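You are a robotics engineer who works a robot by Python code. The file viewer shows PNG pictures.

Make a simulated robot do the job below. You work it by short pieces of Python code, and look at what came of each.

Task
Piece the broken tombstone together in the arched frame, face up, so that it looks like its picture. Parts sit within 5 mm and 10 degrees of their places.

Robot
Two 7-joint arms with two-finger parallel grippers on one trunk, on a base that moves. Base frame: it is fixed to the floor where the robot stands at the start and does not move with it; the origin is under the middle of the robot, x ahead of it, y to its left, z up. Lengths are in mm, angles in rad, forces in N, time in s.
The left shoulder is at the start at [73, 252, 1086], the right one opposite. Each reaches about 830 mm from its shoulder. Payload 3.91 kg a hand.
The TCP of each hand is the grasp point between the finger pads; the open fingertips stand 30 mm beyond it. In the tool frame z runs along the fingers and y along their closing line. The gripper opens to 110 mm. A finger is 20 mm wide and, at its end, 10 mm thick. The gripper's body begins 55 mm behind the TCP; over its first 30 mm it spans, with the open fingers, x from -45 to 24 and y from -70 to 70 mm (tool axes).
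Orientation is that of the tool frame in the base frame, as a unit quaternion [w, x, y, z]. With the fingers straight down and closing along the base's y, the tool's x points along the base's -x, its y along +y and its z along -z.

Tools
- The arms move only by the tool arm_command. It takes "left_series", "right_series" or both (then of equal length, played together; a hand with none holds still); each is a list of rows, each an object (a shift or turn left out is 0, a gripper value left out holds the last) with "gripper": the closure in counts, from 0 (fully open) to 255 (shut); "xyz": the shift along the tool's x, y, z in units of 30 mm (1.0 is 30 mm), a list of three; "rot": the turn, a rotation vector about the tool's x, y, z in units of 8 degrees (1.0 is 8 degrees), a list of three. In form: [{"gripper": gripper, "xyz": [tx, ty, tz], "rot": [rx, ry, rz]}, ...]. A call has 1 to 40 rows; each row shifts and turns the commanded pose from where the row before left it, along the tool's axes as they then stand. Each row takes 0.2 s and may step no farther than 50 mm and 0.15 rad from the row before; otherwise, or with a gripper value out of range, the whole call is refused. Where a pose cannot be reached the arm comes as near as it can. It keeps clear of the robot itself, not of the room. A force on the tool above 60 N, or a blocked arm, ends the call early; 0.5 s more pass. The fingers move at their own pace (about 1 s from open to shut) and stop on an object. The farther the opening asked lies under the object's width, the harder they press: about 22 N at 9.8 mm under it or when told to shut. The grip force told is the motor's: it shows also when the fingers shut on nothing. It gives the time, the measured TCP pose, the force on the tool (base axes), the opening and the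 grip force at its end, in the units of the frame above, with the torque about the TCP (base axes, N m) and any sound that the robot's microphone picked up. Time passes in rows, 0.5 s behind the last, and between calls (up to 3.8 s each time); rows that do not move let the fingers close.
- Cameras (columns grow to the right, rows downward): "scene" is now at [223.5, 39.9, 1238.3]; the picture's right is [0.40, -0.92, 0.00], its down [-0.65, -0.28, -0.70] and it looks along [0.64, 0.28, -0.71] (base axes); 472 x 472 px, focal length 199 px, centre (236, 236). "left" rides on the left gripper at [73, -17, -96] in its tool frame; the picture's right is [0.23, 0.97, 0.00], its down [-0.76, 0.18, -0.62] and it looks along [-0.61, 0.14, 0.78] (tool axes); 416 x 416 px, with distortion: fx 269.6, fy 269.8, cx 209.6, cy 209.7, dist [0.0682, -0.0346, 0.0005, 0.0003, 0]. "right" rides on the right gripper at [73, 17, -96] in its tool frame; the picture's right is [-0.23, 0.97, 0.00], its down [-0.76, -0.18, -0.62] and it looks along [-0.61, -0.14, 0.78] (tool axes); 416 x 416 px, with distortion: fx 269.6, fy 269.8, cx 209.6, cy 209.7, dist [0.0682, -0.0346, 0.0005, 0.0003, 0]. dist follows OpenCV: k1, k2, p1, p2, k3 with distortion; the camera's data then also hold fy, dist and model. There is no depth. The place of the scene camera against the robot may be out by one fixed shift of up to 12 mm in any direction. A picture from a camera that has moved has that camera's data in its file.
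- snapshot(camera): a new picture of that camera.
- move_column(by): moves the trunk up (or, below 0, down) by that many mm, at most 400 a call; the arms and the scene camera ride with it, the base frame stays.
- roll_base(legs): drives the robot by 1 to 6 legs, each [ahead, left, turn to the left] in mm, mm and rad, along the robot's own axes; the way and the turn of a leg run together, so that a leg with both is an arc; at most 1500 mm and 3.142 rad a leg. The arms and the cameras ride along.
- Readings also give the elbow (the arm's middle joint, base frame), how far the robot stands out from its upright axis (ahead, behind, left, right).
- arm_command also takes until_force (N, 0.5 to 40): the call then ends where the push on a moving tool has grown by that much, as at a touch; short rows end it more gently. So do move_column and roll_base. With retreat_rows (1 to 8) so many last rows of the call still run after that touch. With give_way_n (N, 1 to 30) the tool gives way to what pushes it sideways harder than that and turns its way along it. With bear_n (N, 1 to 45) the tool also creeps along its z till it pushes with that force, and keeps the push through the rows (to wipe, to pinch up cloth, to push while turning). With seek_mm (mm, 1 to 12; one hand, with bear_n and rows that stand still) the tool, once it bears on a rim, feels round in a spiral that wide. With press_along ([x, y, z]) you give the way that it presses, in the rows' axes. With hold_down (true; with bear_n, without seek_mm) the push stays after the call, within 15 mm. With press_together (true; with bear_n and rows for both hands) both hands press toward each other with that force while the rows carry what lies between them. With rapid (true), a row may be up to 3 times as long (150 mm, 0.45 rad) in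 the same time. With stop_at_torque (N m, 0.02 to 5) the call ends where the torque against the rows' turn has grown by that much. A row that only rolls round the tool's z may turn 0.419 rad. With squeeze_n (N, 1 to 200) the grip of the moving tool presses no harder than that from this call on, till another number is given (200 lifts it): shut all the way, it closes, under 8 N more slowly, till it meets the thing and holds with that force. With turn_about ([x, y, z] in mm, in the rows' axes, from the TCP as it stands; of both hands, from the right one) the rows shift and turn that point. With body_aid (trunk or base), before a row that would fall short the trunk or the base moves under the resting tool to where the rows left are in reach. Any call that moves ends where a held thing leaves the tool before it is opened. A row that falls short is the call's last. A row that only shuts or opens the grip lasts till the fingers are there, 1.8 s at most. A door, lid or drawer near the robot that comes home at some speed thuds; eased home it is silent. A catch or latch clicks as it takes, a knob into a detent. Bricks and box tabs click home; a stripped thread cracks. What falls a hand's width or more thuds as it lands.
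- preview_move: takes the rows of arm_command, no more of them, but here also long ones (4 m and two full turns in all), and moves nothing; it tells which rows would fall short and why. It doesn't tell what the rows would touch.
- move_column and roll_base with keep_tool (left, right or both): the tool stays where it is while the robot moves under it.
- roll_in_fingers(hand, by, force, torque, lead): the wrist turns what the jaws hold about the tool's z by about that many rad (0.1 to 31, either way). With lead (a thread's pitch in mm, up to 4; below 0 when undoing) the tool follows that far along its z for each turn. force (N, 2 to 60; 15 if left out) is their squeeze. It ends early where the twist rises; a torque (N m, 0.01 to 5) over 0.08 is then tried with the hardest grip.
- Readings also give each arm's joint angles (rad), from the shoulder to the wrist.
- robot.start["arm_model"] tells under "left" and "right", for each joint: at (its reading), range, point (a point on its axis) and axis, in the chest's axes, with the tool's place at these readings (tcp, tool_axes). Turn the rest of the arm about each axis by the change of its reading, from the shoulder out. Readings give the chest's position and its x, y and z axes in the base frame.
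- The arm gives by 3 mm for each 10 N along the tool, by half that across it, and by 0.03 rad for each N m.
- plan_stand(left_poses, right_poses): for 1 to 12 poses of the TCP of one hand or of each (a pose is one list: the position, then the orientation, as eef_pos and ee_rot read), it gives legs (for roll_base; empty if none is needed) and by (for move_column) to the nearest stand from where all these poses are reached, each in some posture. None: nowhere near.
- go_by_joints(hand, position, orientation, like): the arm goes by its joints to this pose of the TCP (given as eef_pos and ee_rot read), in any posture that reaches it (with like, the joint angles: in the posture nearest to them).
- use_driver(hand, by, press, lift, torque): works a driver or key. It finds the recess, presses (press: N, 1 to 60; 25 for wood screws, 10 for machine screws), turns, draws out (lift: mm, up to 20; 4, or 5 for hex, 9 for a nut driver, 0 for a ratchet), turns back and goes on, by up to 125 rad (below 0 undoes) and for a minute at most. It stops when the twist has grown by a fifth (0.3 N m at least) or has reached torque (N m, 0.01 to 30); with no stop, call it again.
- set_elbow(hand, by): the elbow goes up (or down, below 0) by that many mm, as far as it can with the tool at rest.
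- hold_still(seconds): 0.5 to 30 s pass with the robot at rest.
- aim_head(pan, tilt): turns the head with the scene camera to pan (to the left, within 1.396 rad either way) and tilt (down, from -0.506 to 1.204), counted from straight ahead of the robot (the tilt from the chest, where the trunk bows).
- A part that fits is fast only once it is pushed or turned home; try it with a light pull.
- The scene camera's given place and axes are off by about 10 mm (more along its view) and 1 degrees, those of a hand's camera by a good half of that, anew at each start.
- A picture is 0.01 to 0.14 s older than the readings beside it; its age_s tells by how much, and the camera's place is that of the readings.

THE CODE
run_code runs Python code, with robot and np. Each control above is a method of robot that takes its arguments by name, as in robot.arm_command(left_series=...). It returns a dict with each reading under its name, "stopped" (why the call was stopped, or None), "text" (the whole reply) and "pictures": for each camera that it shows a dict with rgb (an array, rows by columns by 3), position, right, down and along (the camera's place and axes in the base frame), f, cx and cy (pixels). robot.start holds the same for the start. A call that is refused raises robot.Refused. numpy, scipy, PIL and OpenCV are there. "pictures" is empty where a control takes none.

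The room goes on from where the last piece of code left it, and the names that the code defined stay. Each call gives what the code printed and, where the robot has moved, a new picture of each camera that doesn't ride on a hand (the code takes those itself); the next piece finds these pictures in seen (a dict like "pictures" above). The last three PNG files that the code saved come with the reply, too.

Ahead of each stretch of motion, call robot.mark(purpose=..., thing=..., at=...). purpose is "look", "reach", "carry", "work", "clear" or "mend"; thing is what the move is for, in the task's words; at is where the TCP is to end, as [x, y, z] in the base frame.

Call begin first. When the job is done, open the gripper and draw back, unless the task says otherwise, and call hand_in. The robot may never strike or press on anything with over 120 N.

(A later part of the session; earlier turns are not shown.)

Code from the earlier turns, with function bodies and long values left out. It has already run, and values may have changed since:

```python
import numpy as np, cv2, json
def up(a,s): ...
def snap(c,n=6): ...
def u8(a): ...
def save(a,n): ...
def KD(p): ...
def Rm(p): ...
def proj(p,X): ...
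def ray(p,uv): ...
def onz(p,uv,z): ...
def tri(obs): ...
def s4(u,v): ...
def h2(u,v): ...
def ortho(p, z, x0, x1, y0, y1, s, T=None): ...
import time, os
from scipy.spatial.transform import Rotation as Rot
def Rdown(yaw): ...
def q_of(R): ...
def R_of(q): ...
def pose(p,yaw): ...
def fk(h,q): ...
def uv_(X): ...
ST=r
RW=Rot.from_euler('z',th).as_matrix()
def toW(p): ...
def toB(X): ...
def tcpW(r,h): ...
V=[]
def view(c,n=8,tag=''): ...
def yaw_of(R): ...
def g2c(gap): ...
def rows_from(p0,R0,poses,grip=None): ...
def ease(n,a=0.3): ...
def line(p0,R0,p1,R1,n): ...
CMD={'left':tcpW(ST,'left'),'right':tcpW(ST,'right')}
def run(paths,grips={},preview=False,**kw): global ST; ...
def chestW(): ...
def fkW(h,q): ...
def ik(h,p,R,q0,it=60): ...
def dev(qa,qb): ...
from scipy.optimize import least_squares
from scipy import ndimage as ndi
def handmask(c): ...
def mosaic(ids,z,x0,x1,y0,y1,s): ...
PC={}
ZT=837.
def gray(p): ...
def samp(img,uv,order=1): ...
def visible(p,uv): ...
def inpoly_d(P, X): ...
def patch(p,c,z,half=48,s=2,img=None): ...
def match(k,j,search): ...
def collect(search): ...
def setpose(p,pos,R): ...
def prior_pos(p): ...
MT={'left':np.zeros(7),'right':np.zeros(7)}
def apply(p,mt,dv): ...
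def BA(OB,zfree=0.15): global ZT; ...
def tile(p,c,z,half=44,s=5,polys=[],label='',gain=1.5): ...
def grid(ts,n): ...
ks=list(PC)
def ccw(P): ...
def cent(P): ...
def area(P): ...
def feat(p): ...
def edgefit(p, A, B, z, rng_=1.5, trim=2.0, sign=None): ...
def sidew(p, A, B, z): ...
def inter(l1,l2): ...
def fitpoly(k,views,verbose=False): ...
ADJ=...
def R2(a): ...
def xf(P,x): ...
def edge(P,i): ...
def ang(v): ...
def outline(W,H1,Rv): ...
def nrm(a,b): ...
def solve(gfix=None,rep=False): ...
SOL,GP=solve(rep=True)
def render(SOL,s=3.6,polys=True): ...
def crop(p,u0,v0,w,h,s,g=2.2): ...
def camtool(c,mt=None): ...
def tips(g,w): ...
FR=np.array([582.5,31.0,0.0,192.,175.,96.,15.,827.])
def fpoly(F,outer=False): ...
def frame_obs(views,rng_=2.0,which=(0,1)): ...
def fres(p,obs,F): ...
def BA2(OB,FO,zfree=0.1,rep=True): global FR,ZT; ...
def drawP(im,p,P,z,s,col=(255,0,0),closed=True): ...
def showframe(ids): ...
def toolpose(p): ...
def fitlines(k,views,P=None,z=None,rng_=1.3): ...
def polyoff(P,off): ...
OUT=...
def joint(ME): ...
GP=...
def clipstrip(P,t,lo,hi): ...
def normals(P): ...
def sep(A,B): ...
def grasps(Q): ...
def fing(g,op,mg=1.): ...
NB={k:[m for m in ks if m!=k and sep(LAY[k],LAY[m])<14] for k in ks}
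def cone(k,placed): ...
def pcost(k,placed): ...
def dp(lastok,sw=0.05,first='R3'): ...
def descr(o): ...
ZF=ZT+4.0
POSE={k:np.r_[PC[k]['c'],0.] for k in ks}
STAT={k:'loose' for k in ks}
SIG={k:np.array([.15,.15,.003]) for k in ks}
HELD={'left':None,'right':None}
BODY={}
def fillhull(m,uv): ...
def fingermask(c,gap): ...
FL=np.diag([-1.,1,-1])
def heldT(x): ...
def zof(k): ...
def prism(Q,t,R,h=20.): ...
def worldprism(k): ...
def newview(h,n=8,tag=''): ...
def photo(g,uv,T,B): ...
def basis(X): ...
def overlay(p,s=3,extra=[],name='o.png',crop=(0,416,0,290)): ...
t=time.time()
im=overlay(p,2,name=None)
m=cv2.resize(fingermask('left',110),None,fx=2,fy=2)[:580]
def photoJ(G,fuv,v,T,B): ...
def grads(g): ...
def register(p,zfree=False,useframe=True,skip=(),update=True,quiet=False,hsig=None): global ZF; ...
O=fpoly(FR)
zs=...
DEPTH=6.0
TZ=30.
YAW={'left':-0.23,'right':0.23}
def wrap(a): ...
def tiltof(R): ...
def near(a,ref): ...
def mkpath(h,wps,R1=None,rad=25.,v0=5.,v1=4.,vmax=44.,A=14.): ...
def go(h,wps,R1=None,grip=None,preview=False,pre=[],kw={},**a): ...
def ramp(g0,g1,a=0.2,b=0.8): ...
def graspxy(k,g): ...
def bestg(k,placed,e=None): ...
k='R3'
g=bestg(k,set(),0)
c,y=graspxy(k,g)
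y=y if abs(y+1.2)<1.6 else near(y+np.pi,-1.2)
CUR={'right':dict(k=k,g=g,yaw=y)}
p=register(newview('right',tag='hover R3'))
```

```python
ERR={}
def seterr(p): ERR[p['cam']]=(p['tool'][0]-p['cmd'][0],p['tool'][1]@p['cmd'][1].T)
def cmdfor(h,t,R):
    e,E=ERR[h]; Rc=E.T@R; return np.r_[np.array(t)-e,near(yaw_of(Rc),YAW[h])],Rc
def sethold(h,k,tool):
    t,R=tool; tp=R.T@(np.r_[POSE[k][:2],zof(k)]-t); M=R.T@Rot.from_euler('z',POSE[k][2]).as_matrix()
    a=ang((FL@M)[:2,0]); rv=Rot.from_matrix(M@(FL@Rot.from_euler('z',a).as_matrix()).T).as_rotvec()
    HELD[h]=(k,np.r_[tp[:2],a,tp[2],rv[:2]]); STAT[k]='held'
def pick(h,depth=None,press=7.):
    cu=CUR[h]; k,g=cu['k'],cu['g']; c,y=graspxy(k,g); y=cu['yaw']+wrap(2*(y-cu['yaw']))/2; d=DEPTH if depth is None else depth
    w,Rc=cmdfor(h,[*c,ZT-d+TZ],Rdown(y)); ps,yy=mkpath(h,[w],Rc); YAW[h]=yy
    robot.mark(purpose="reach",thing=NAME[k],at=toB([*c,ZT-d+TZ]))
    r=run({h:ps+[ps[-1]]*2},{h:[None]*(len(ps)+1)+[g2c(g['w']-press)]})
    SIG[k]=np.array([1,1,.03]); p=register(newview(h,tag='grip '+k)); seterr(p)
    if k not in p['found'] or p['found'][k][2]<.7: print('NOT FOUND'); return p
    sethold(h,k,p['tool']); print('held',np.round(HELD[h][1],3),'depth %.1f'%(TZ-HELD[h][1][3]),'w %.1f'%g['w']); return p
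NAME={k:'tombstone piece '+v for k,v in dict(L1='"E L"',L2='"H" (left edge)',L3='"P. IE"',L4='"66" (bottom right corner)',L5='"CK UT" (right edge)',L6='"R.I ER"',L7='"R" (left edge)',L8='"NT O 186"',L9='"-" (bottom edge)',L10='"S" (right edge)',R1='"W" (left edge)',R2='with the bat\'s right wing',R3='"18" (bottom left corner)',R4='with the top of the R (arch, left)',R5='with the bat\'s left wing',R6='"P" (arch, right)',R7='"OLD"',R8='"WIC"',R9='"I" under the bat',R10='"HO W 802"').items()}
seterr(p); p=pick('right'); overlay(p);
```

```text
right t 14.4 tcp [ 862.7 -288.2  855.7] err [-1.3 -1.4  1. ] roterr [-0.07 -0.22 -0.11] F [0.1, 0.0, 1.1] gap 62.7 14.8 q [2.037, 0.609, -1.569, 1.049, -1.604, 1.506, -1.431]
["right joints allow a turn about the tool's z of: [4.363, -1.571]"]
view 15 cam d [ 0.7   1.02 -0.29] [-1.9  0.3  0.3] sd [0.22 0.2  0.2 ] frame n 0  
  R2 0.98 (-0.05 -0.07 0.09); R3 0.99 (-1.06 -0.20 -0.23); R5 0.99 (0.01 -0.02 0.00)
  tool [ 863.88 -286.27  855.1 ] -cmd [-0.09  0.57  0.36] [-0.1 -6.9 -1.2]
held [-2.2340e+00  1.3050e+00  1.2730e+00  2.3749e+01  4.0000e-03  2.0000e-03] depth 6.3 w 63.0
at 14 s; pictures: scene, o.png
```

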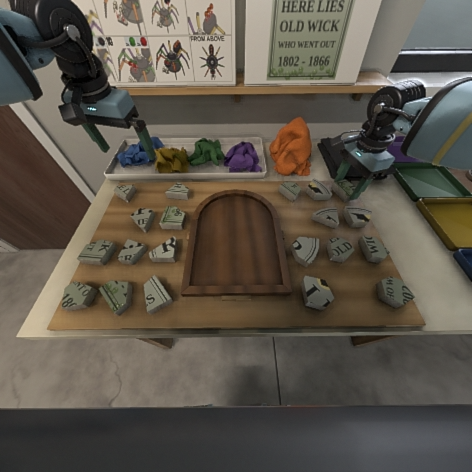

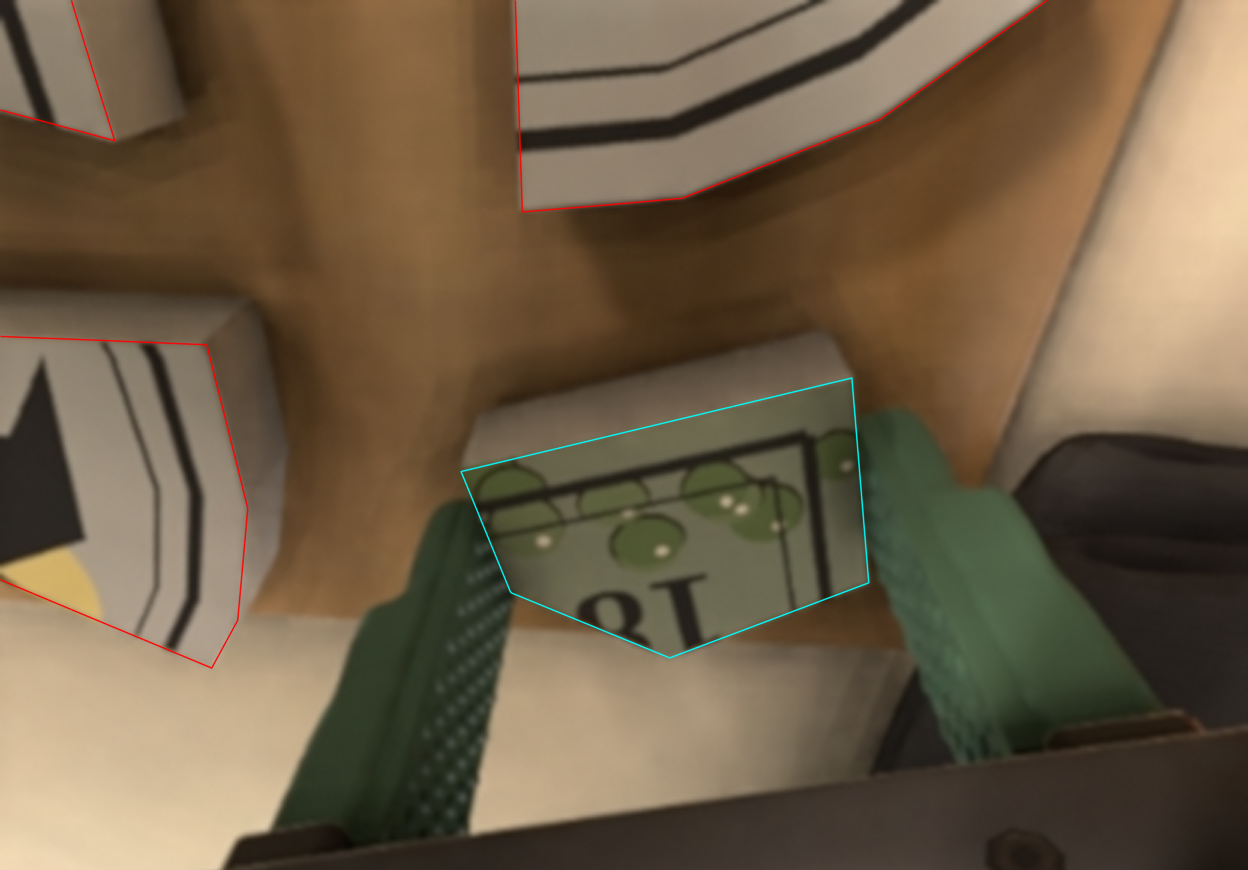

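```python
def toF(x): return np.r_[xf(np.array(x[:2])[None],FR[:3])[0],x[2]+FR[2]]
def nominal(k):
    x=SOL[k].copy(); x[0]=x[0]*(FR[4]+FR[5]-0.6)/(GP[2]+GP[3])+0.3; return toF(x)
def gaps(k,x,poses=None):
    # list of (other, gap at each end of the shared stretch, outward normal)
    poses=poses or {m:POSE[m] for m in ks if STAT[m]=='placed'}; Q=xf(PC[k]['Q'],x); out=[]; O=fpoly(FR)
    for a_,i,b_,j in ADJ+[(m,j,kk,i) for kk,i,m,j in ADJ]:
        if a_==k and b_ in poses:
            a,b=edge(Q,i); c,d=edge(xf(PC[b_]['Q'],poses[b_]),j); n=nrm(a,b)-nrm(c,d); n/=np.linalg.norm(n); t=np.array([-n[1],n[0]])
            lo=max(a@t,d@t);hi=min(b@t,c@t)
            out.append((b_,np.array([np.interp(s,[d@t,c@t],[d@n,c@n])-np.interp(s,[a@t,b@t],[a@n,b@n]) for s in(lo,hi)]),n))
    for kk,i,o in OUT:
        if kk==k: A,B=edge(O,o); n=nrm(A,B); a,b=edge(Q,i); out.append(('F%d'%o,np.array([(A-a)@n,(A-b)@n]),n))
    return out
def showgaps(k,x): print('  gaps',k,' '.join('%s(%.2f %.2f)'%(m,*g) for m,g,n in gaps(k,x)),'| off nominal',np.round(x[:2]-nominal(k)[:2],1),'%.2f deg'%np.degrees(wrap(x[2]-nominal(k)[2])))
def snug(k,g0=0.25):
    x0=nominal(k); f=lambda x:np.r_[np.concatenate([g for m,g,n in gaps(k,x)])-g0,(x-x0)*[.02,.02,5]]
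    return least_squares(f,x0).x
def toolfor(h,x,ztop):
    t,R=heldT(HELD[h][1]); Rt=Rot.from_euler('z',x[2]).as_matrix()@R.T; return np.r_[x[:2],ztop]-Rt@t,Rt
def heldworld(p):
    t,R=heldT(HELD[p['cam']][1]); T,Rt=p['tool']; M=Rt@R; c=T+Rt@t
    return np.r_[c[:2],ang(M[:2,0])],c[2],np.degrees(np.array([-M[1,2],M[0,2]]))
def carry(h,x,ztop,apex=905.,preview=False):
    k=HELD[h][0]; t,R=toolfor(h,x,ztop); p0=CMD[h][0]; y0=YAW[h]; y1=y0+wrap(yaw_of(R)-y0)
    if not preview: robot.mark(purpose="carry",thing=NAME[k],at=toB(toolfor(h,x,ZF)[0]))
    apex=max(apex,t[2]+22); t=t-[0,0,0.6]
    return go(h,[[*p0[:2],apex,y0],[*t[:2],apex,y1],[*t,y1]],R,rad=[(28,40),(40,12)],preview=preview)
def look(h,tag='',**a):
    p=register(newview(h,tag=tag),**a); seterr(p)
    if HELD[h]:
        x,z,tl=heldworld(p); print('  piece at',np.round(x[:2],2),'top %.2f'%z,'tilt',np.round(tl,2)); showgaps(HELD[h][0],x)
    return p
TGT={'R3':snug('R3')}; showgaps('R3',TGT['R3'])
carry('right',TGT['R3']+[3.5,-3.5,0],853)
p=look('right','over R3'); overlay(p);
```

```text
gaps R3 F14(0.25 0.25) F13(0.25 0.25) | off nominal [0.  0.3] -0.01 deg
right t 17.9 tcp [603.7  87.  876. ] err [-0.7 -2.1 -0.1] roterr [ 0.08 -0.07 -0.06] F [0.1, 0.4, -0.6] gap 62.5 14.5 q [2.084, 0.086, -1.604, 1.803, -1.607, 1.536, -1.405]
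["right joints allow a turn about the tool's z of: [4.538, -1.571]"]
view 16 cam d [-0.11  0.2  -0.26] [-0.4 -0.2 -0.8] sd [0.2  0.27 0.29] frame n 10 0.7 
  HELD R3 ncc0.89 z 23.69 tilt [ 0.3  -0.07] d [-0.02 -0.   -0.06] dth 0.07
  tool [604.13  87.75 876.17] -cmd [-0.29 -1.36  0.04] [ 4.9 -0.8 -2.1]
  piece at [606.48  89.22] top 852.50 tilt [ 0.22 -0.21]
  gaps R3 F14(3.54 3.48) F13(5.00 4.98) | off nominal [ 3.3 -4.5] -0.06 deg
at 18 s; pictures: scene, o.png
```

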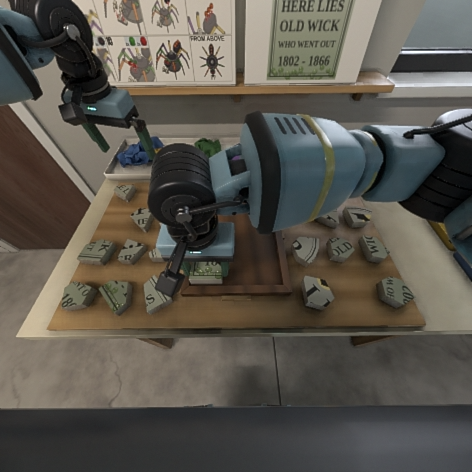

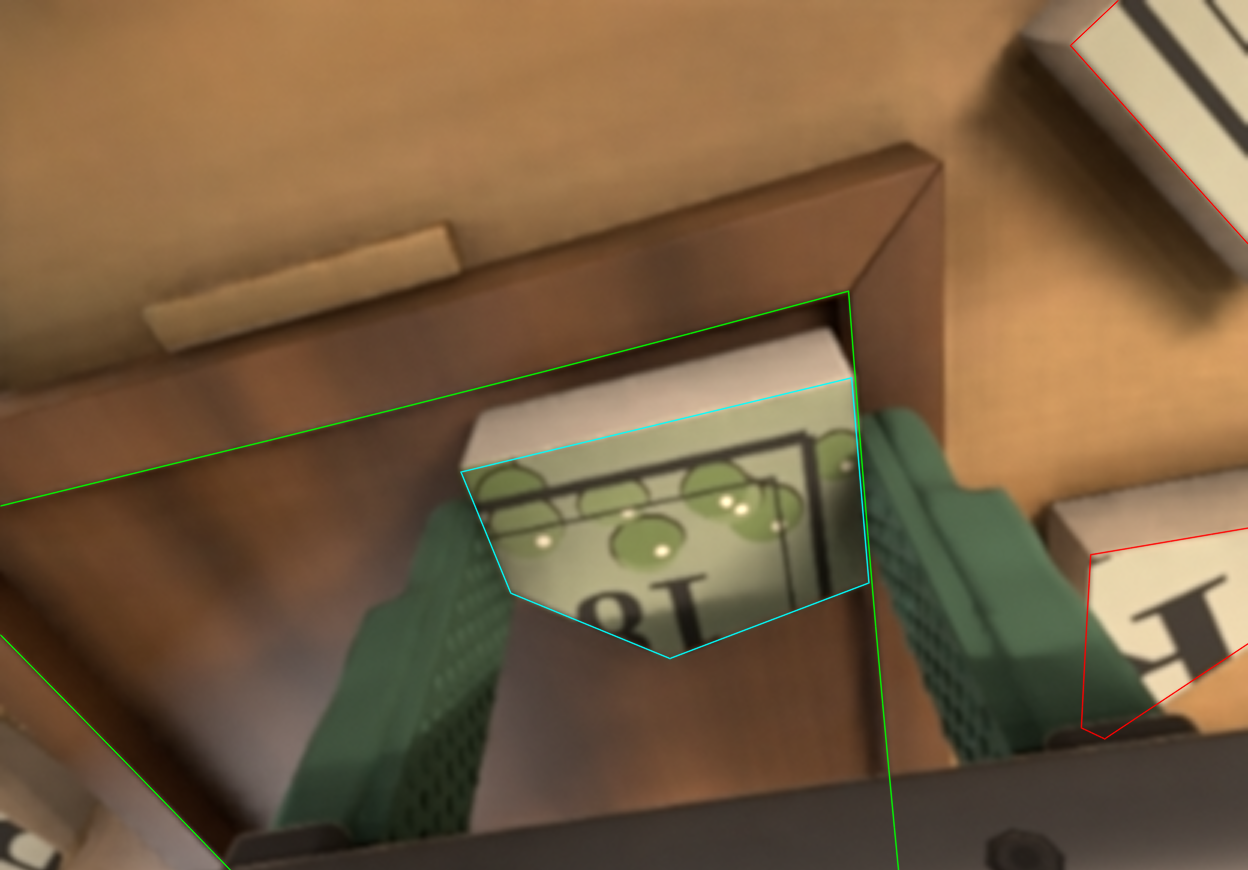

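```python
def steps(h,lst):
    # lst: (piece pose, top z, rows) -> straight eased legs, corrected by the last measured error
    ps=[];cur=CMD[h]
    for x,z,n in lst:
        w,Rc=cmdfor(h,*toolfor(h,x,z)); ps+=line(*cur,w[:3],Rc,n); cur=ps[-1]
    return ps
h='right'; x=TGT['R3']
run({h:steps(h,[(x+[2,-2,0],839,3),(x,837.5,2),(x,835.0,2)])})
p=look(h,'down R3'); overlay(p);
```

```text
right t 19.6 tcp [603.6  92.  863.1] err [ 2.4 -1.9  4.4] roterr [ 0.06 -0.35 -0.23] F [2.0, -2.6, 10.1] gap 62.7 14.2 q [2.063, 0.068, -1.623, 1.784, -1.63, 1.524, -1.403]
["right joints allow a turn about the tool's z of: [4.538, -1.571]"]
view 17 cam d [0.02 0.47 0.  ] [-0.9 -0.  -0.2] sd [0.19 0.26 0.3 ] frame n 7 0.3 
  HELD R3 ncc0.89 z 23.65 tilt [ 0.33 -0.2 ] d [-0.04 -0.02 -0.04] dth 0.01
  tool [603.17  92.51 863.09] -cmd [ 1.92 -1.44  4.44] [ 2.4 -4.6 -3. ]
  piece at [605.56  93.8 ] top 839.46 tilt [-0.18 -0.35]
  gaps R3 F14(2.61 2.55) F13(0.42 0.40) | off nominal [2.4 0.1] -0.06 deg
at 20 s; pictures: scene, o.png
```

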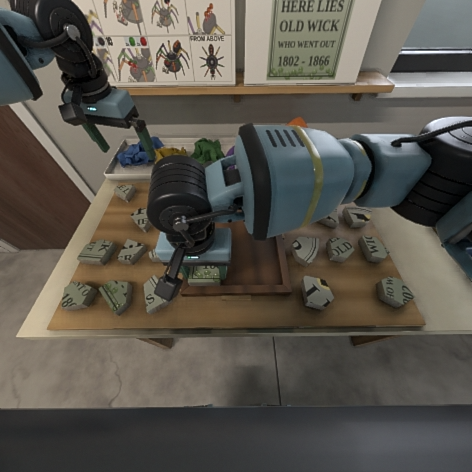

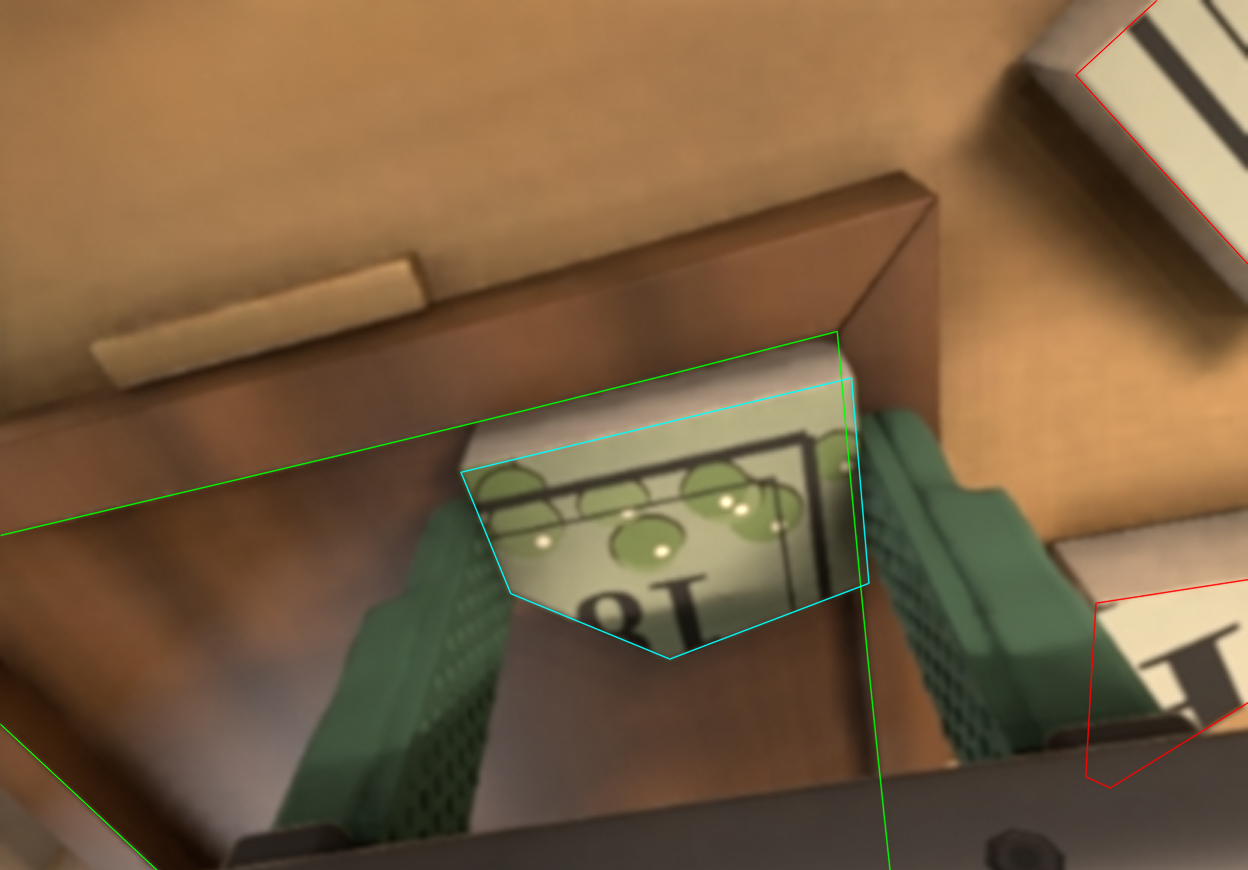

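```python
ZF=ZT+8.05
seterr(V[16])
run({h:steps(h,[(x+[-0.2,0.1,0],ZF+0.6,2),(x+[-0.3,0.2,0],ZF+0.1,1)])})
p=look(h,'down R3'); overlay(p,crop=(60,360,40,250));
```

```text
right t 20.5 tcp [600.8  93.7 863. ] err [-0.2 -0.4 -0.1] roterr [-0.02 -0.01 -0.11] F [1.0, -1.7, -0.4] gap 62.2 14.9 q [2.063, 0.066, -1.621, 1.784, -1.623, 1.527, -1.401]
["right joints allow a turn about the tool's z of: [4.538, -1.571]"]
view 18 cam d [ 0.11 -0.23 -0.15] [0.1 0.1 0.2] sd [0.2  0.26 0.3 ] frame n 8 0.6 
  HELD R3 ncc0.90 z 23.61 tilt [ 0.35 -0.32] d [ 0.    0.02 -0.04] dth -0.04
  tool [601.9  92.7 863.7] -cmd [ 0.93 -1.45  0.57] [ 0.  -1.4 -1.9]
  piece at [604.16  93.97] top 840.08 tilt [-0.3  -0.15]
  gaps R3 F14(1.20 1.16) F13(0.25 0.24) | off nominal [1.  0.3] -0.04 deg
at 21 s; pictures: scene, o.png
```

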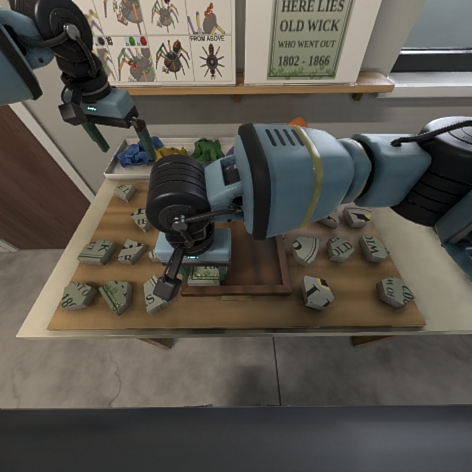

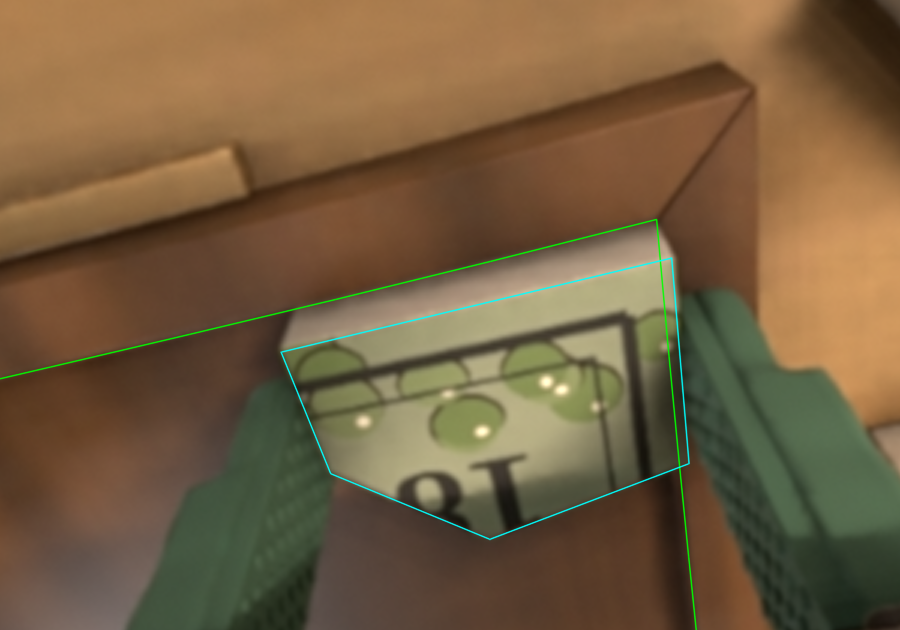

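```python
def nudge(h,d,dyaw=0,n=2,**kw):
    p0,R0=CMD[h]; return run({h:line(p0,R0,p0+np.array(d,float),Rot.from_euler('z',dyaw).as_matrix()@R0,n)},**kw)
nudge(h,[-1.8,0,-0.3])
p=look(h,'down R3'); overlay(p,crop=(60,360,40,250)); print(RW.T@ST['right_wrist_force'])
```

```text
right t 21.1 tcp [601.1  93.2 864.6] err [ 1.9 -0.9  1.8] roterr [ 0.15 -0.39  0.02] F [1.7, 0.7, 0.2] gap 62.2 14.9 q [2.063, 0.066, -1.621, 1.791, -1.627, 1.525, -1.398]
["right joints allow a turn about the tool's z of: [4.538, -1.571]"]
view 19 cam d [ 0.21 -0.16 -0.09] [ 0.3  0.2 -0.9] sd [0.19 0.26 0.3 ] frame n 8 0.4 
  HELD R3 ncc0.90 z 23.59 tilt [ 0.36 -0.42] d [-0.    0.02 -0.03] dth -0.00
  tool [601.04  92.64 863.91] -cmd [ 1.88 -1.51  1.08] [ 2.4 -4.3 -1. ]
  piece at [603.37  93.99] top 840.33 tilt [-0.18 -0.42]
  gaps R3 F14(0.39 0.40) F13(0.22 0.24) | off nominal [0.2 0.3] 0.01 deg
[1.83059981 0.17001273 0.2       ]
at 21 s; pictures: scene, o.png
```

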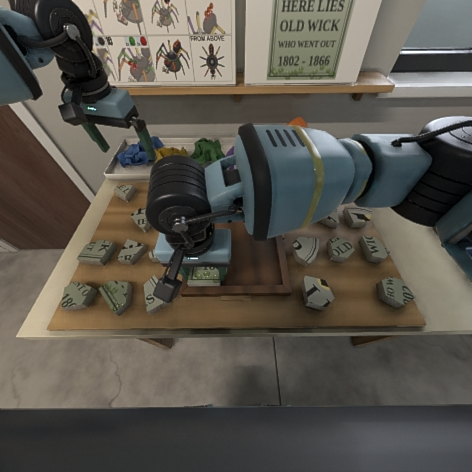

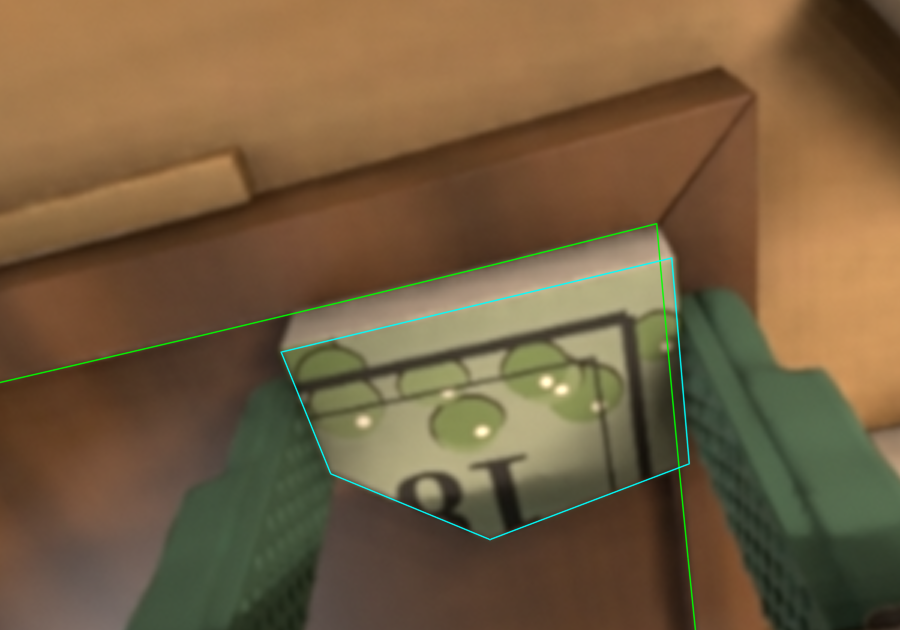

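```python
NOM={k:nominal(k) for k in ks}
GC={k:[(m,g.mean(),n) for m,g,n in gaps(k,NOM[k],NOM)] for k in ks}
EL={k:{} for k in ks}
for k,i,m,j in ADJ: L=np.linalg.norm(np.subtract(*edge(PC[k]['Q'],i))); EL[k][m]=L; EL[m][k]=L
t=np.arange(-6,6.01,0.15); DG=np.stack(np.meshgrid(t,t),-1).reshape(-1,2); DG=DG[np.linalg.norm(DG,axis=1)<=6].astype(np.float32); DN=np.linalg.norm(DG,axis=1)
PRE={k:[(m,(g-DG@n).astype(np.float32),n) for m,g,n in GC[k]] for k in ks}
import functools
@functools.lru_cache(None)
def gcost(k,pl):
    gs=[(g['cost']*.7+(0.3 if g['hit']&pl else 0),i) for i,g in enumerate(PC[k]['G']) if g['cost']<0.9 and g['frame']>0.5 and not (g['pickhit']-pl)]
    return min(gs)
REL={k:frozenset(set(NB[k])|set().union(*[g['pickhit']|g['hit'] for g in PC[k]['G']])) for k in ks}
CG=0.25; DMAX=3.0
def simstep(k,D):
    c=np.full(len(DG),9,np.float32); w=np.zeros(2); ns=0
    for m,a,n in PRE[k]:
        if m[0]=='F': c=np.minimum(c,a); ns+=1
        elif m in D: c=np.minimum(c,a+np.float32(n@D[m])); ns+=1
        else: w-=EL[k][m]*n
    ok=(c>=min(CG,c.max()-.05))&(DN<=DMAX)
    if not ok.any(): ok=c>=c.max()-.05
    sc=np.where(ok,DG@(w/max(1,np.linalg.norm(w)))-0.04*DN**2 if w.any() else c,-99); d=DG[sc.argmax()]
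    tau=c[((DG-d)**2).sum(1)<=25].max()
    return d,tau,ns
def simcost(o,D0,pre=None,i0=0,rep=False):
    st=list(pre[:i0+1]) if pre else [(dict(D0),0.)]
    for n in range(len(st)-1,len(o)):
        D,c=st[-1]; k=o[n]; d,tau,ns=simstep(k,D); pl=REL[k]&set(D); gc,gi=gcost(k,frozenset(pl))
        cc=3.5*np.exp(-tau/0.8)+gc+(2 if ns<2 else 0)+(0.04 if n and o[n-1][0]!=k[0] else 0)+0.02*(d@d)
        if rep: print('%s(e%d tau%.1f d%.1f,%.1f%s)'%(k,PC[k]['G'][gi]['e'],tau,*d,' DROP' if PC[k]['G'][gi]['hit']&pl else ''),end=' ')
        st.append((dict(D,**{k:d}),c+cc))
    if rep: print('=> %.2f'%st[-1][1])
    return st
def anneal(o,D0,n=6000,T0=0.35,seed=0):
    rg=np.random.default_rng(seed); st=simcost(o,D0); best=(st[-1][1],o)
    for it in range(n):
        T=T0*(1-it/n)+0.01; a,b=rg.integers(len(o),size=2)
        if a==b: continue
        o2=list(o); o2.insert(b,o2.pop(a)); s2=simcost(o2,D0,st,min(a,b))
        if s2[-1][1]<st[-1][1]-T*np.log(rg.random()): o,st=o2,s2
        if st[-1][1]<best[0]: best=(st[-1][1],o)
    return best[1]
D0={'R3':np.array([0.1,0.3])}
o1='L9 R1 R10 L4 L8 L5 L2 R7 R8 L10 L7 L6 L1 L3 R4 R6 R9 R5 R2'.split()
o2='R1 L9 R10 L4 L8 L5 L2 R7 R8 R4 R5 R2 R6 L7 R9 L10 L6 L3 L1'.split()
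t=time.time(); simcost(o1,D0,rep=True); simcost(o2,D0,rep=True); print(time.time()-t)
RES=[]
for s,o in enumerate([o1,o2,o2]):
    b=anneal(o,D0,5000,seed=s); simcost(b,D0,rep=True); RES.append(b)
print(time.time()-t)
```

```text
L9(e0 tau3.8 d0.2,1.0) R1(e0 tau3.4 d-0.3,0.2) R10(e2 tau2.0 d-0.3,0.8 DROP) L4(e1 tau1.6 d0.2,-0.2) L8(e4 tau2.5 d-1.2,0.0 DROP) L5(e1 tau2.3 d-0.3,-0.2 DROP) L2(e0 tau3.8 d-0.8,0.2) R7(e1 tau2.4 d-0.6,0.8 DROP) R8(e0 tau1.4 d-1.8,-0.2 DROP) L10(e3 tau3.5 d-0.8,-0.2 DROP) L7(e2 tau4.6 d-1.5,0.0) L6(e2 tau3.8 d-1.2,0.6 DROP) L1(e1 tau2.8 d-1.8,0.9 DROP) L3(e0 tau2.9 d-3.0,0.0 DROP) R4(e0 tau2.2 d-2.2,0.4 DROP) R6(e5 tau2.8 d-1.2,-0.3 DROP) R9(e1 tau1.7 d-2.8,-0.9 DROP) R5(e1 tau1.9 d-1.5,2.0 DROP) R2(e0 tau1.5 d-1.4,0.8 DROP) => 10.58
R1(e0 tau3.4 d-0.3,0.2) L9(e0 tau3.8 d0.2,1.0) R10(e2 tau2.0 d-0.3,0.8 DROP) L4(e1 tau1.6 d0.2,-0.2) L8(e4 tau2.5 d-1.2,0.0 DROP) L5(e1 tau2.3 d-0.3,-0.2 DROP) L2(e0 tau3.8 d-0.8,0.2) R7(e1 tau2.4 d-0.6,0.8 DROP) R8(e0 tau1.4 d-1.8,-0.2 DROP) R4(e0 tau5.1 d-0.4,0.3) R5(e1 tau2.8 d-0.6,0.9 DROP) R2(e0 tau2.7 d-0.2,1.4) R6(e3 tau2.9 d1.2,0.9) L7(e4 tau2.8 d0.2,0.2 DROP) R9(e1 tau0.8 d0.3,0.9 DROP) L10(e3 tau1.4 d-0.8,-0.2 DROP) L6(e2 tau1.1 d0.6,0.8 DROP) L3(e0 tau2.5 d0.6,-1.4 DROP) L1(e1 tau2.2 d-0.3,-0.4 DROP) => 11.24
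0.025773048400878906
L9(e0 tau3.8 d0.2,1.0) R1(e0 tau3.4 d-0.3,0.2) R4(e0 tau5.1 d-0.4,0.3) R10(e2 tau2.0 d-0.3,0.8 DROP) R5(e1 tau2.8 d-0.6,0.9 DROP) L4(e1 tau1.6 d0.2,-0.2) L2(e0 tau3.8 d-0.8,0.2) L8(e4 tau2.5 d-1.2,0.0 DROP) L5(e1 tau2.3 d-0.3,-0.2 DROP) L7(e4 tau2.8 d0.2,0.2 DROP) R8(e0 tau2.8 d-1.6,-0.4 DROP) R2(e0 tau2.7 d-0.2,1.4) R9(e1 tau2.2 d0.3,0.9 DROP) L6(e2 tau3.4 d0.8,0.6 DROP) L10(e3 tau3.5 d-0.8,-0.2 DROP) R7(e1 tau1.0 d-0.6,0.8 DROP) R6(e5 tau1.3 d1.2,0.9 DROP) L3(e0 tau2.5 d0.6,-1.4 DROP) L1(e1 tau2.2 d-0.3,-0.4 DROP) => 9.80
L9(e0 tau3.8 d0.2,1.0) L4(e1 tau1.6 d0.2,-0.2) R1(e0 tau3.4 d-0.3,0.2) R10(e2 tau2.0 d-0.3,0.8 DROP) R4(e0 tau5.1 d-0.4,0.3) L8(e4 tau2.5 d-1.2,0.0 DROP) L2(e0 tau3.8 d-0.8,0.2) L5(e1 tau2.3 d-0.3,-0.2 DROP) L10(e3 tau3.5 d-0.8,-0.2 DROP) R7(e1 tau2.4 d-0.6,0.8 DROP) R5(e1 tau2.8 d-0.6,0.9 DROP) R8(e0 tau1.4 d-1.8,-0.2 DROP) R2(e0 tau2.7 d-0.2,1.4) L7(e4 tau2.8 d0.2,0.2 DROP) L6(e2 tau3.8 d-0.9,1.4 DROP) R9(e1 tau1.7 d0.3,0.9 DROP) R6(e5 tau1.3 d1.2,0.9 DROP) L3(e0 tau2.5 d0.6,-1.4 DROP) L1(e1 tau2.1 d-0.4,-0.6 DROP) => 9.71
L9(e0 tau3.8 d0.2,1.0) R4(e0 tau5.1 d-0.4,0.3) R1(e0 tau3.4 d-0.3,0.2) R10(e2 tau2.0 d-0.3,0.8 DROP) L4(e1 tau1.6 d0.2,-0.2) L2(e0 tau3.8 d-0.8,0.2) R7(e1 tau2.4 d-0.6,0.8 DROP) L8(e4 tau2.5 d-1.2,0.0 DROP) L5(e1 tau2.3 d-0.3,-0.2 DROP) L7(e4 tau2.8 d0.2,0.2 DROP) L10(e3 tau3.5 d-0.8,-0.2 DROP) L6(e2 tau3.8 d-0.9,1.4 DROP) R8(e0 tau1.4 d-1.8,-0.2 DROP) R5(e1 tau2.8 d-0.6,0.9 DROP) R2(e0 tau2.7 d-0.2,1.4) R9(e1 tau1.7 d0.3,0.9 DROP) R6(e5 tau1.3 d1.2,0.9 DROP) L3(e0 tau2.5 d0.6,-1.4 DROP) L1(e1 tau2.1 d-0.4,-0.6 DROP) => 9.71
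90.07968330383301
at 21 s; pictures: none, as the robot has not moved
```

```python
ORDER='R1 L9 L4 R10 L8 L5 L2 R7 R8 R4 R5 R2 L10 L7 L6 R9 R6 L3 L1'.split()
simcost(ORDER,D0,rep=True)
def unhold(h,p):
    k=HELD[h][0]; x,z,tl=heldworld(p); POSE[k]=x; SIG[k]=np.array([.8,.8,.02]); STAT[k]='placed'; HELD[h]=None; return k
def release(h,p,op=6.):
    k=HELD[h][0]; robot.mark(purpose="clear",thing=NAME[k],at=toB(CMD[h][0]+[0,0,40]))
    gp=ST[h+'_finger_gap']; run({h:[CMD[h]]},{h:[g2c(max(gp,CUR[h]['g']['w']-1)+op)]}); unhold(h,p)
    p=look(h,'released '+k); showgaps(k,POSE[k]); return p
p=release(h,p); overlay(p,crop=(60,360,40,250));
```

```text
R1(e0 tau3.4 d-0.3,0.2) L9(e0 tau3.8 d0.2,1.0) L4(e1 tau1.6 d0.2,-0.2) R10(e2 tau2.0 d-0.3,0.8 DROP) L8(e4 tau2.5 d-1.2,0.0 DROP) L5(e1 tau2.3 d-0.3,-0.2 DROP) L2(e0 tau3.8 d-0.8,0.2) R7(e1 tau2.4 d-0.6,0.8 DROP) R8(e0 tau1.4 d-1.8,-0.2 DROP) R4(e0 tau5.1 d-0.4,0.3) R5(e1 tau2.8 d-0.6,0.9 DROP) R2(e0 tau2.7 d-0.2,1.4) L10(e3 tau3.5 d-0.8,-0.2 DROP) L7(e4 tau2.8 d0.2,0.2 DROP) L6(e2 tau3.8 d-0.9,1.4 DROP) R9(e1 tau1.7 d0.3,0.9 DROP) R6(e5 tau1.3 d1.2,0.9 DROP) L3(e0 tau2.5 d0.6,-1.4 DROP) L1(e1 tau2.1 d-0.4,-0.6 DROP) => 9.75
right t 21.7 tcp [599.5  92.6 862.3] err [ 0.3 -1.6 -0.5] roterr [ 0.15 -0.39  0.02] F [0.6, -0.6, 0.3] gap 68.5 0.1 q [2.063, 0.066, -1.623, 1.794, -1.628, 1.524, -1.395]
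["right joints allow a turn about the tool's z of: [4.538, -1.571]"]
view 20 cam d [ 0.26 -0.16  0.23] [ 0.3  0.3 -0.3] sd [0.19 0.25 0.27] frame n 8 0.3 
  R3 0.92 (0.23 0.00 0.36)
  tool [599.9   92.82 862.89] -cmd [ 0.74 -1.33  0.06] [ 2.1 -4.3 -0.8]
  gaps R3 F14(0.43 0.83) F13(0.10 0.36) | off nominal [0.4 0.3] 0.37 deg
at 22 s; pictures: scene, o.png
```

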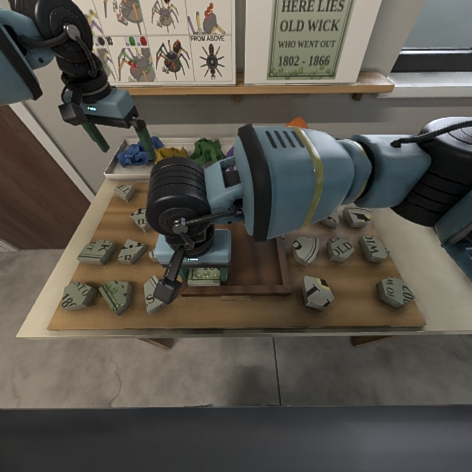

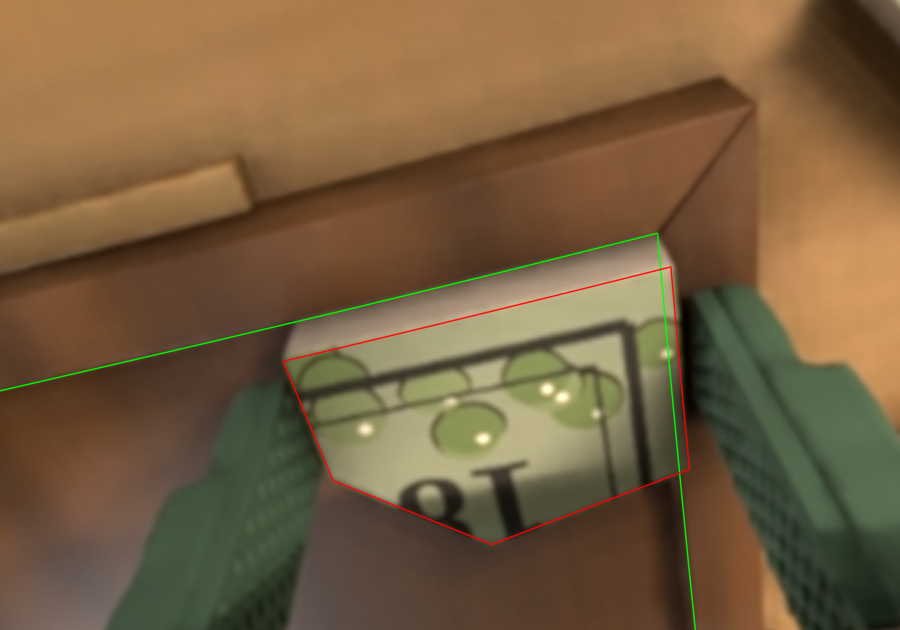

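```python
def basis(X):
    t=np.arange(-45,46,10.); C=np.stack(np.meshgrid(t,t),-1).reshape(-1,2); d=((X[:,None]-C)**2).sum(-1); C=d.min(0)<64
    U,s,_=np.linalg.svd(np.c_[np.ones(len(X)),np.exp(-d[:,C]/(2*8.**2))],full_matrices=False); return U[:,s>s[0]*2e-3]
def placedset(): return {m for m in ks if STAT[m]=='placed'}
def yawlim(h,xy,q=None):
    q0=np.array([2.15,0.5,-1.55,1.5,-1.55,1.55,-1.5]); q,e=ik(h,[*xy,880],Rdown(1.2 if h=='left' else -1.2),q0)
    return (1.2-(q[6]+2.85),1.2+(2.85-q[6])) if h=='left' else (-1.2-(2.85-q[6]),-1.2+(q[6]+2.85))
def choose(k,y0=None,pl=None,show=4,e=None):
    h='left' if k[0]=='L' else 'right'; pl=placedset() if pl is None else pl; y0=YAW[h] if y0 is None else y0
    turn=wrap(NOM[k][2]-POSE[k][2]); l1,l2=yawlim(h,POSE[k][:2]),yawlim(h,NOM[k][:2]); opt={}
    for g in PC[k]['G']:
        if g['frame']<0.5 or g['pickhit']-pl or (e is not None and g['e']!=e): continue
        c,y=graspxy(k,g)
        for yy in wrap(y)+np.pi*np.arange(-3,4):
            if l1[0]<yy<l1[1] and l2[0]<yy+turn<l2[1]:
                cost=g['cost']+(0.5 if g['hit']&pl else 0)+0.08*abs(yy-y0); key=(g['e'],round(yy,1))
                if key not in opt or cost<opt[key]['cost']: opt[key]=dict(k=k,g=g,yaw=yy,cost=cost,drop=bool(g['hit']&pl),turn=turn)
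    o=sorted(opt.values(),key=lambda a:a['cost'])
    for a in o[:show]: print('  ',k,'e',a['g']['e'],'w%.0f b%.0f m%.0f al%.0f'%(a['g']['w'],a['g']['b'],a['g']['m'],a['g']['al']),'yaw %.0f -> %.0f'%(np.degrees(a['yaw']),np.degrees(a['yaw']+turn)),'DROP' if a['drop'] else '','cost %.2f'%a['cost'])
    return o
def reach(h,cu,pre=[],via=[],preview=False):
    k,g=cu['k'],cu['g']; c,_=graspxy(k,g); y=cu['yaw']; p0=CMD[h][0]; g0=ST[h+'_finger_gap'] if not pre else 110*(1-pre[-1]/255)
    if not preview: CUR[h]=cu; robot.mark(purpose="reach",thing=NAME[k],at=toB([*c,ZT-DEPTH+TZ]))
    w=([[*p0[:2],900,YAW[h]]] if p0[2]<885 else [])+via; rad=[(22,35)]*(p0[2]<885)+[(40,40)]*len(via)+[(40,12)]
    return go(h,w+[[*c,900,y],[*c,876,y]],grip=ramp(g0,g['w']+10,.3,.8),rad=rad,pre=pre,preview=preview)
cu=choose('R1')[0]; reach('right',cu)
p=look('right','hover R1'); overlay(p,s=2);
```

```text
R1 e 0 w45 b-8 m7 al0 yaw -143 -> -180  cost 0.43
   R1 e 1 w59 b-12 m7 al0 yaw -41 -> -77 DROP cost 1.10
   R1 e 4 w57 b4 m0 al12 yaw -53 -> -90 DROP cost 2.40
   R1 e 3 w60 b-9 m2 al12 yaw -99 -> -136 DROP cost 2.42
Traceback (most recent call last):
  File "code38", line 27, in <module>
    cu=choose('R1')[0]; reach('right',cu)
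                        ~~~~~^^^^^^^^^^^^
  File "code38", line 25, in reach
    w=([[*p0[:2],900,YAW[h]]] if p0[2]<885 else [])+via; rad=[(22,35)]*(p0[2]<885)+[(40,40)]*len(via)+[(40,12)]
                                                             ~~~~~~~~~^^~~~~~~~~~~
TypeError: can't multiply sequence by non-int of type 'numpy.bool'
at 22 s; pictures: none, as the robot has not moved
```

```python
def reach(h,cu,pre=[],via=[],preview=False):
    k,g=cu['k'],cu['g']; c,_=graspxy(k,g); y=cu['yaw']; p0=CMD[h][0]; g0=ST[h+'_finger_gap'] if not pre else 110*(1-pre[-1]/255)
    if not preview: CUR[h]=cu; robot.mark(purpose="reach",thing=NAME[k],at=toB([*c,ZT-DEPTH+TZ]))
    low=int(p0[2]<885); w=[[*p0[:2],902,YAW[h]]]*low+via; rad=[(22,35)]*low+[(40,40)]*len(via)+[(40,12)]
    return go(h,w+[[*c,902,y],[*c,876,y]],grip=ramp(g0,g['w']+10,.3,.8),rad=rad,pre=pre,preview=preview)
reach('right',cu)
p=look('right','hover R1'); overlay(p,s=2);
```

```text
right t 26.4 tcp [ 874.5 -131.3  877. ] err [0.2 0.2 1. ] roterr [-0.13  0.09  0.22] F [0.3, -0.2, -0.3] gap 55.7 0.2 q [2.068, 0.291, -1.567, 0.935, -1.597, 1.545, -0.007]
["right joints allow a turn about the tool's z of: [2.967, -2.967]"]
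view 21 cam d [ 0.4   0.24 -0.39] [-0.2  0.4  0.8] sd [0.44 0.36 0.55] frame n 6 1.0 
  R1 -0.05 (0.00 0.00 0.00)
  tool [ 874.53 -131.31  875.53] -cmd [ 0.25  0.23 -0.47] [-5.5 -1.3  3.9]
at 26 s; pictures: scene, o.png
```

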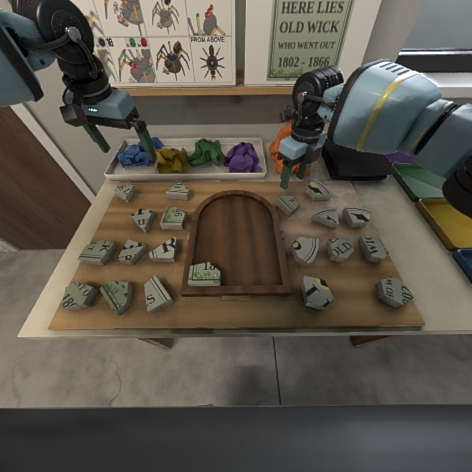

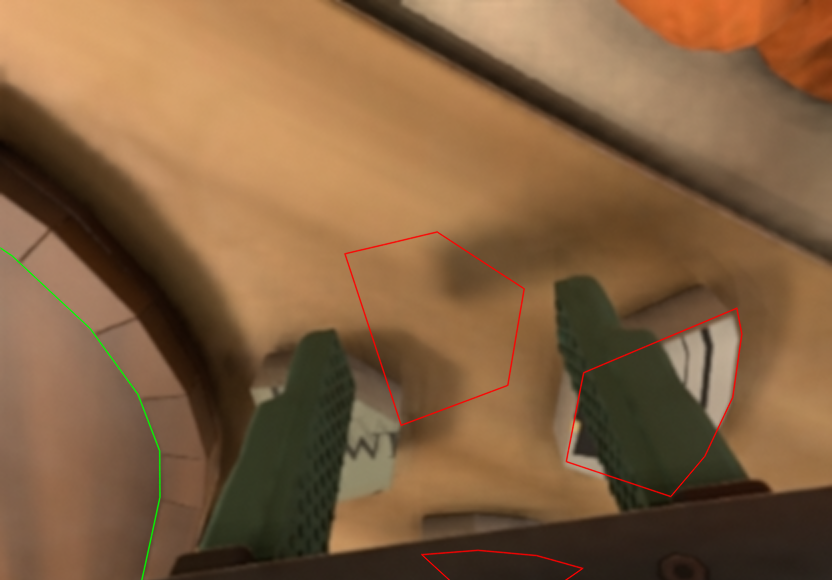

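```python
def sceneview(n=4):
    p=toW(snap('scene',n)); p['cam']='scene'; p['pos0']=p['position'].copy(); p['R0']=Rm(p); q=V[3]
    setpose(p,p['pos0']+(q['position']-q['pos0']),p['R0']@(q['R0'].T@Rm(q))); p['mask']=q['mask']; return p
def topview(p,s=1.8,z=None):
    im=u8(ortho(p,ZT if z is None else z,500,960,-350,420,s)*1.3).copy()
    for k in ks:
        if STAT[k]=='held': continue
        P=onz(p,proj(p,worldprism(k)[:len(PC[k]['Q'])]),ZT if z is None else z)
        cv2.polylines(im,[np.round((np.c_[420-P[:,1],960-P[:,0]]*s-.5)*16).astype(np.int32)],True,(255,0,0),1,cv2.LINE_AA,4)
    return im
S=sceneview(); save(np.vstack([topview(V[3],1.5),topview(S,1.5)]),'a.png')
print(ST['text'])
```

```text
clock: 26.4
left_eef_pos: [746.4, 524.3, 971.3]
left_ee_rot: [0.067, -0.034, 0.997, 0.017]
left_wrist_force: [0.2, -0.4, -0.5]
left_wrist_torque: [0.03, 0.02, 0.01]
left_finger_gap: 110.2
left_grasp_force: 0.0
left_joint angles: [-0.827, 2.56, 1.428, 1.218, -1.478, 1.491, -2.738]
left_elbow: [423.1, 589.0, 1143.4]
right_eef_pos: [874.5, 131.2, 877.0]
right_ee_rot: [0.001, 0.891, 0.454, -0.001]
right_wrist_force: [0.3, -0.2, -0.3]
right_wrist_torque: [-0.03, 0.0, -0.02]
right_finger_gap: 55.7
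right_grasp_force: 0.2
right_joint angles: [2.068, 0.291, -1.567, 0.935, -1.597, 1.545, -0.007]
right_elbow: [671.6, -97.3, 1074.2]
right joints allow a turn about the tool's z of: [2.967, -2.967]
trunk travel left (down, up): [-350.0, 164.0]
robot x, y, heading: [191.9, 90.5, 0.3]
stands out: [758.0, 306.0, 482.0, 386.0]
chest position: [246.1, 106.9, 1097.2]
chest axes: [[0.8235, 0.2486, -0.51], [-0.2889, 0.9573, 0.0], [0.4882, 0.1473, 0.8602]]
head pan, tilt: [-0.002, 0.929]
at 26 s; pictures: a.png
```

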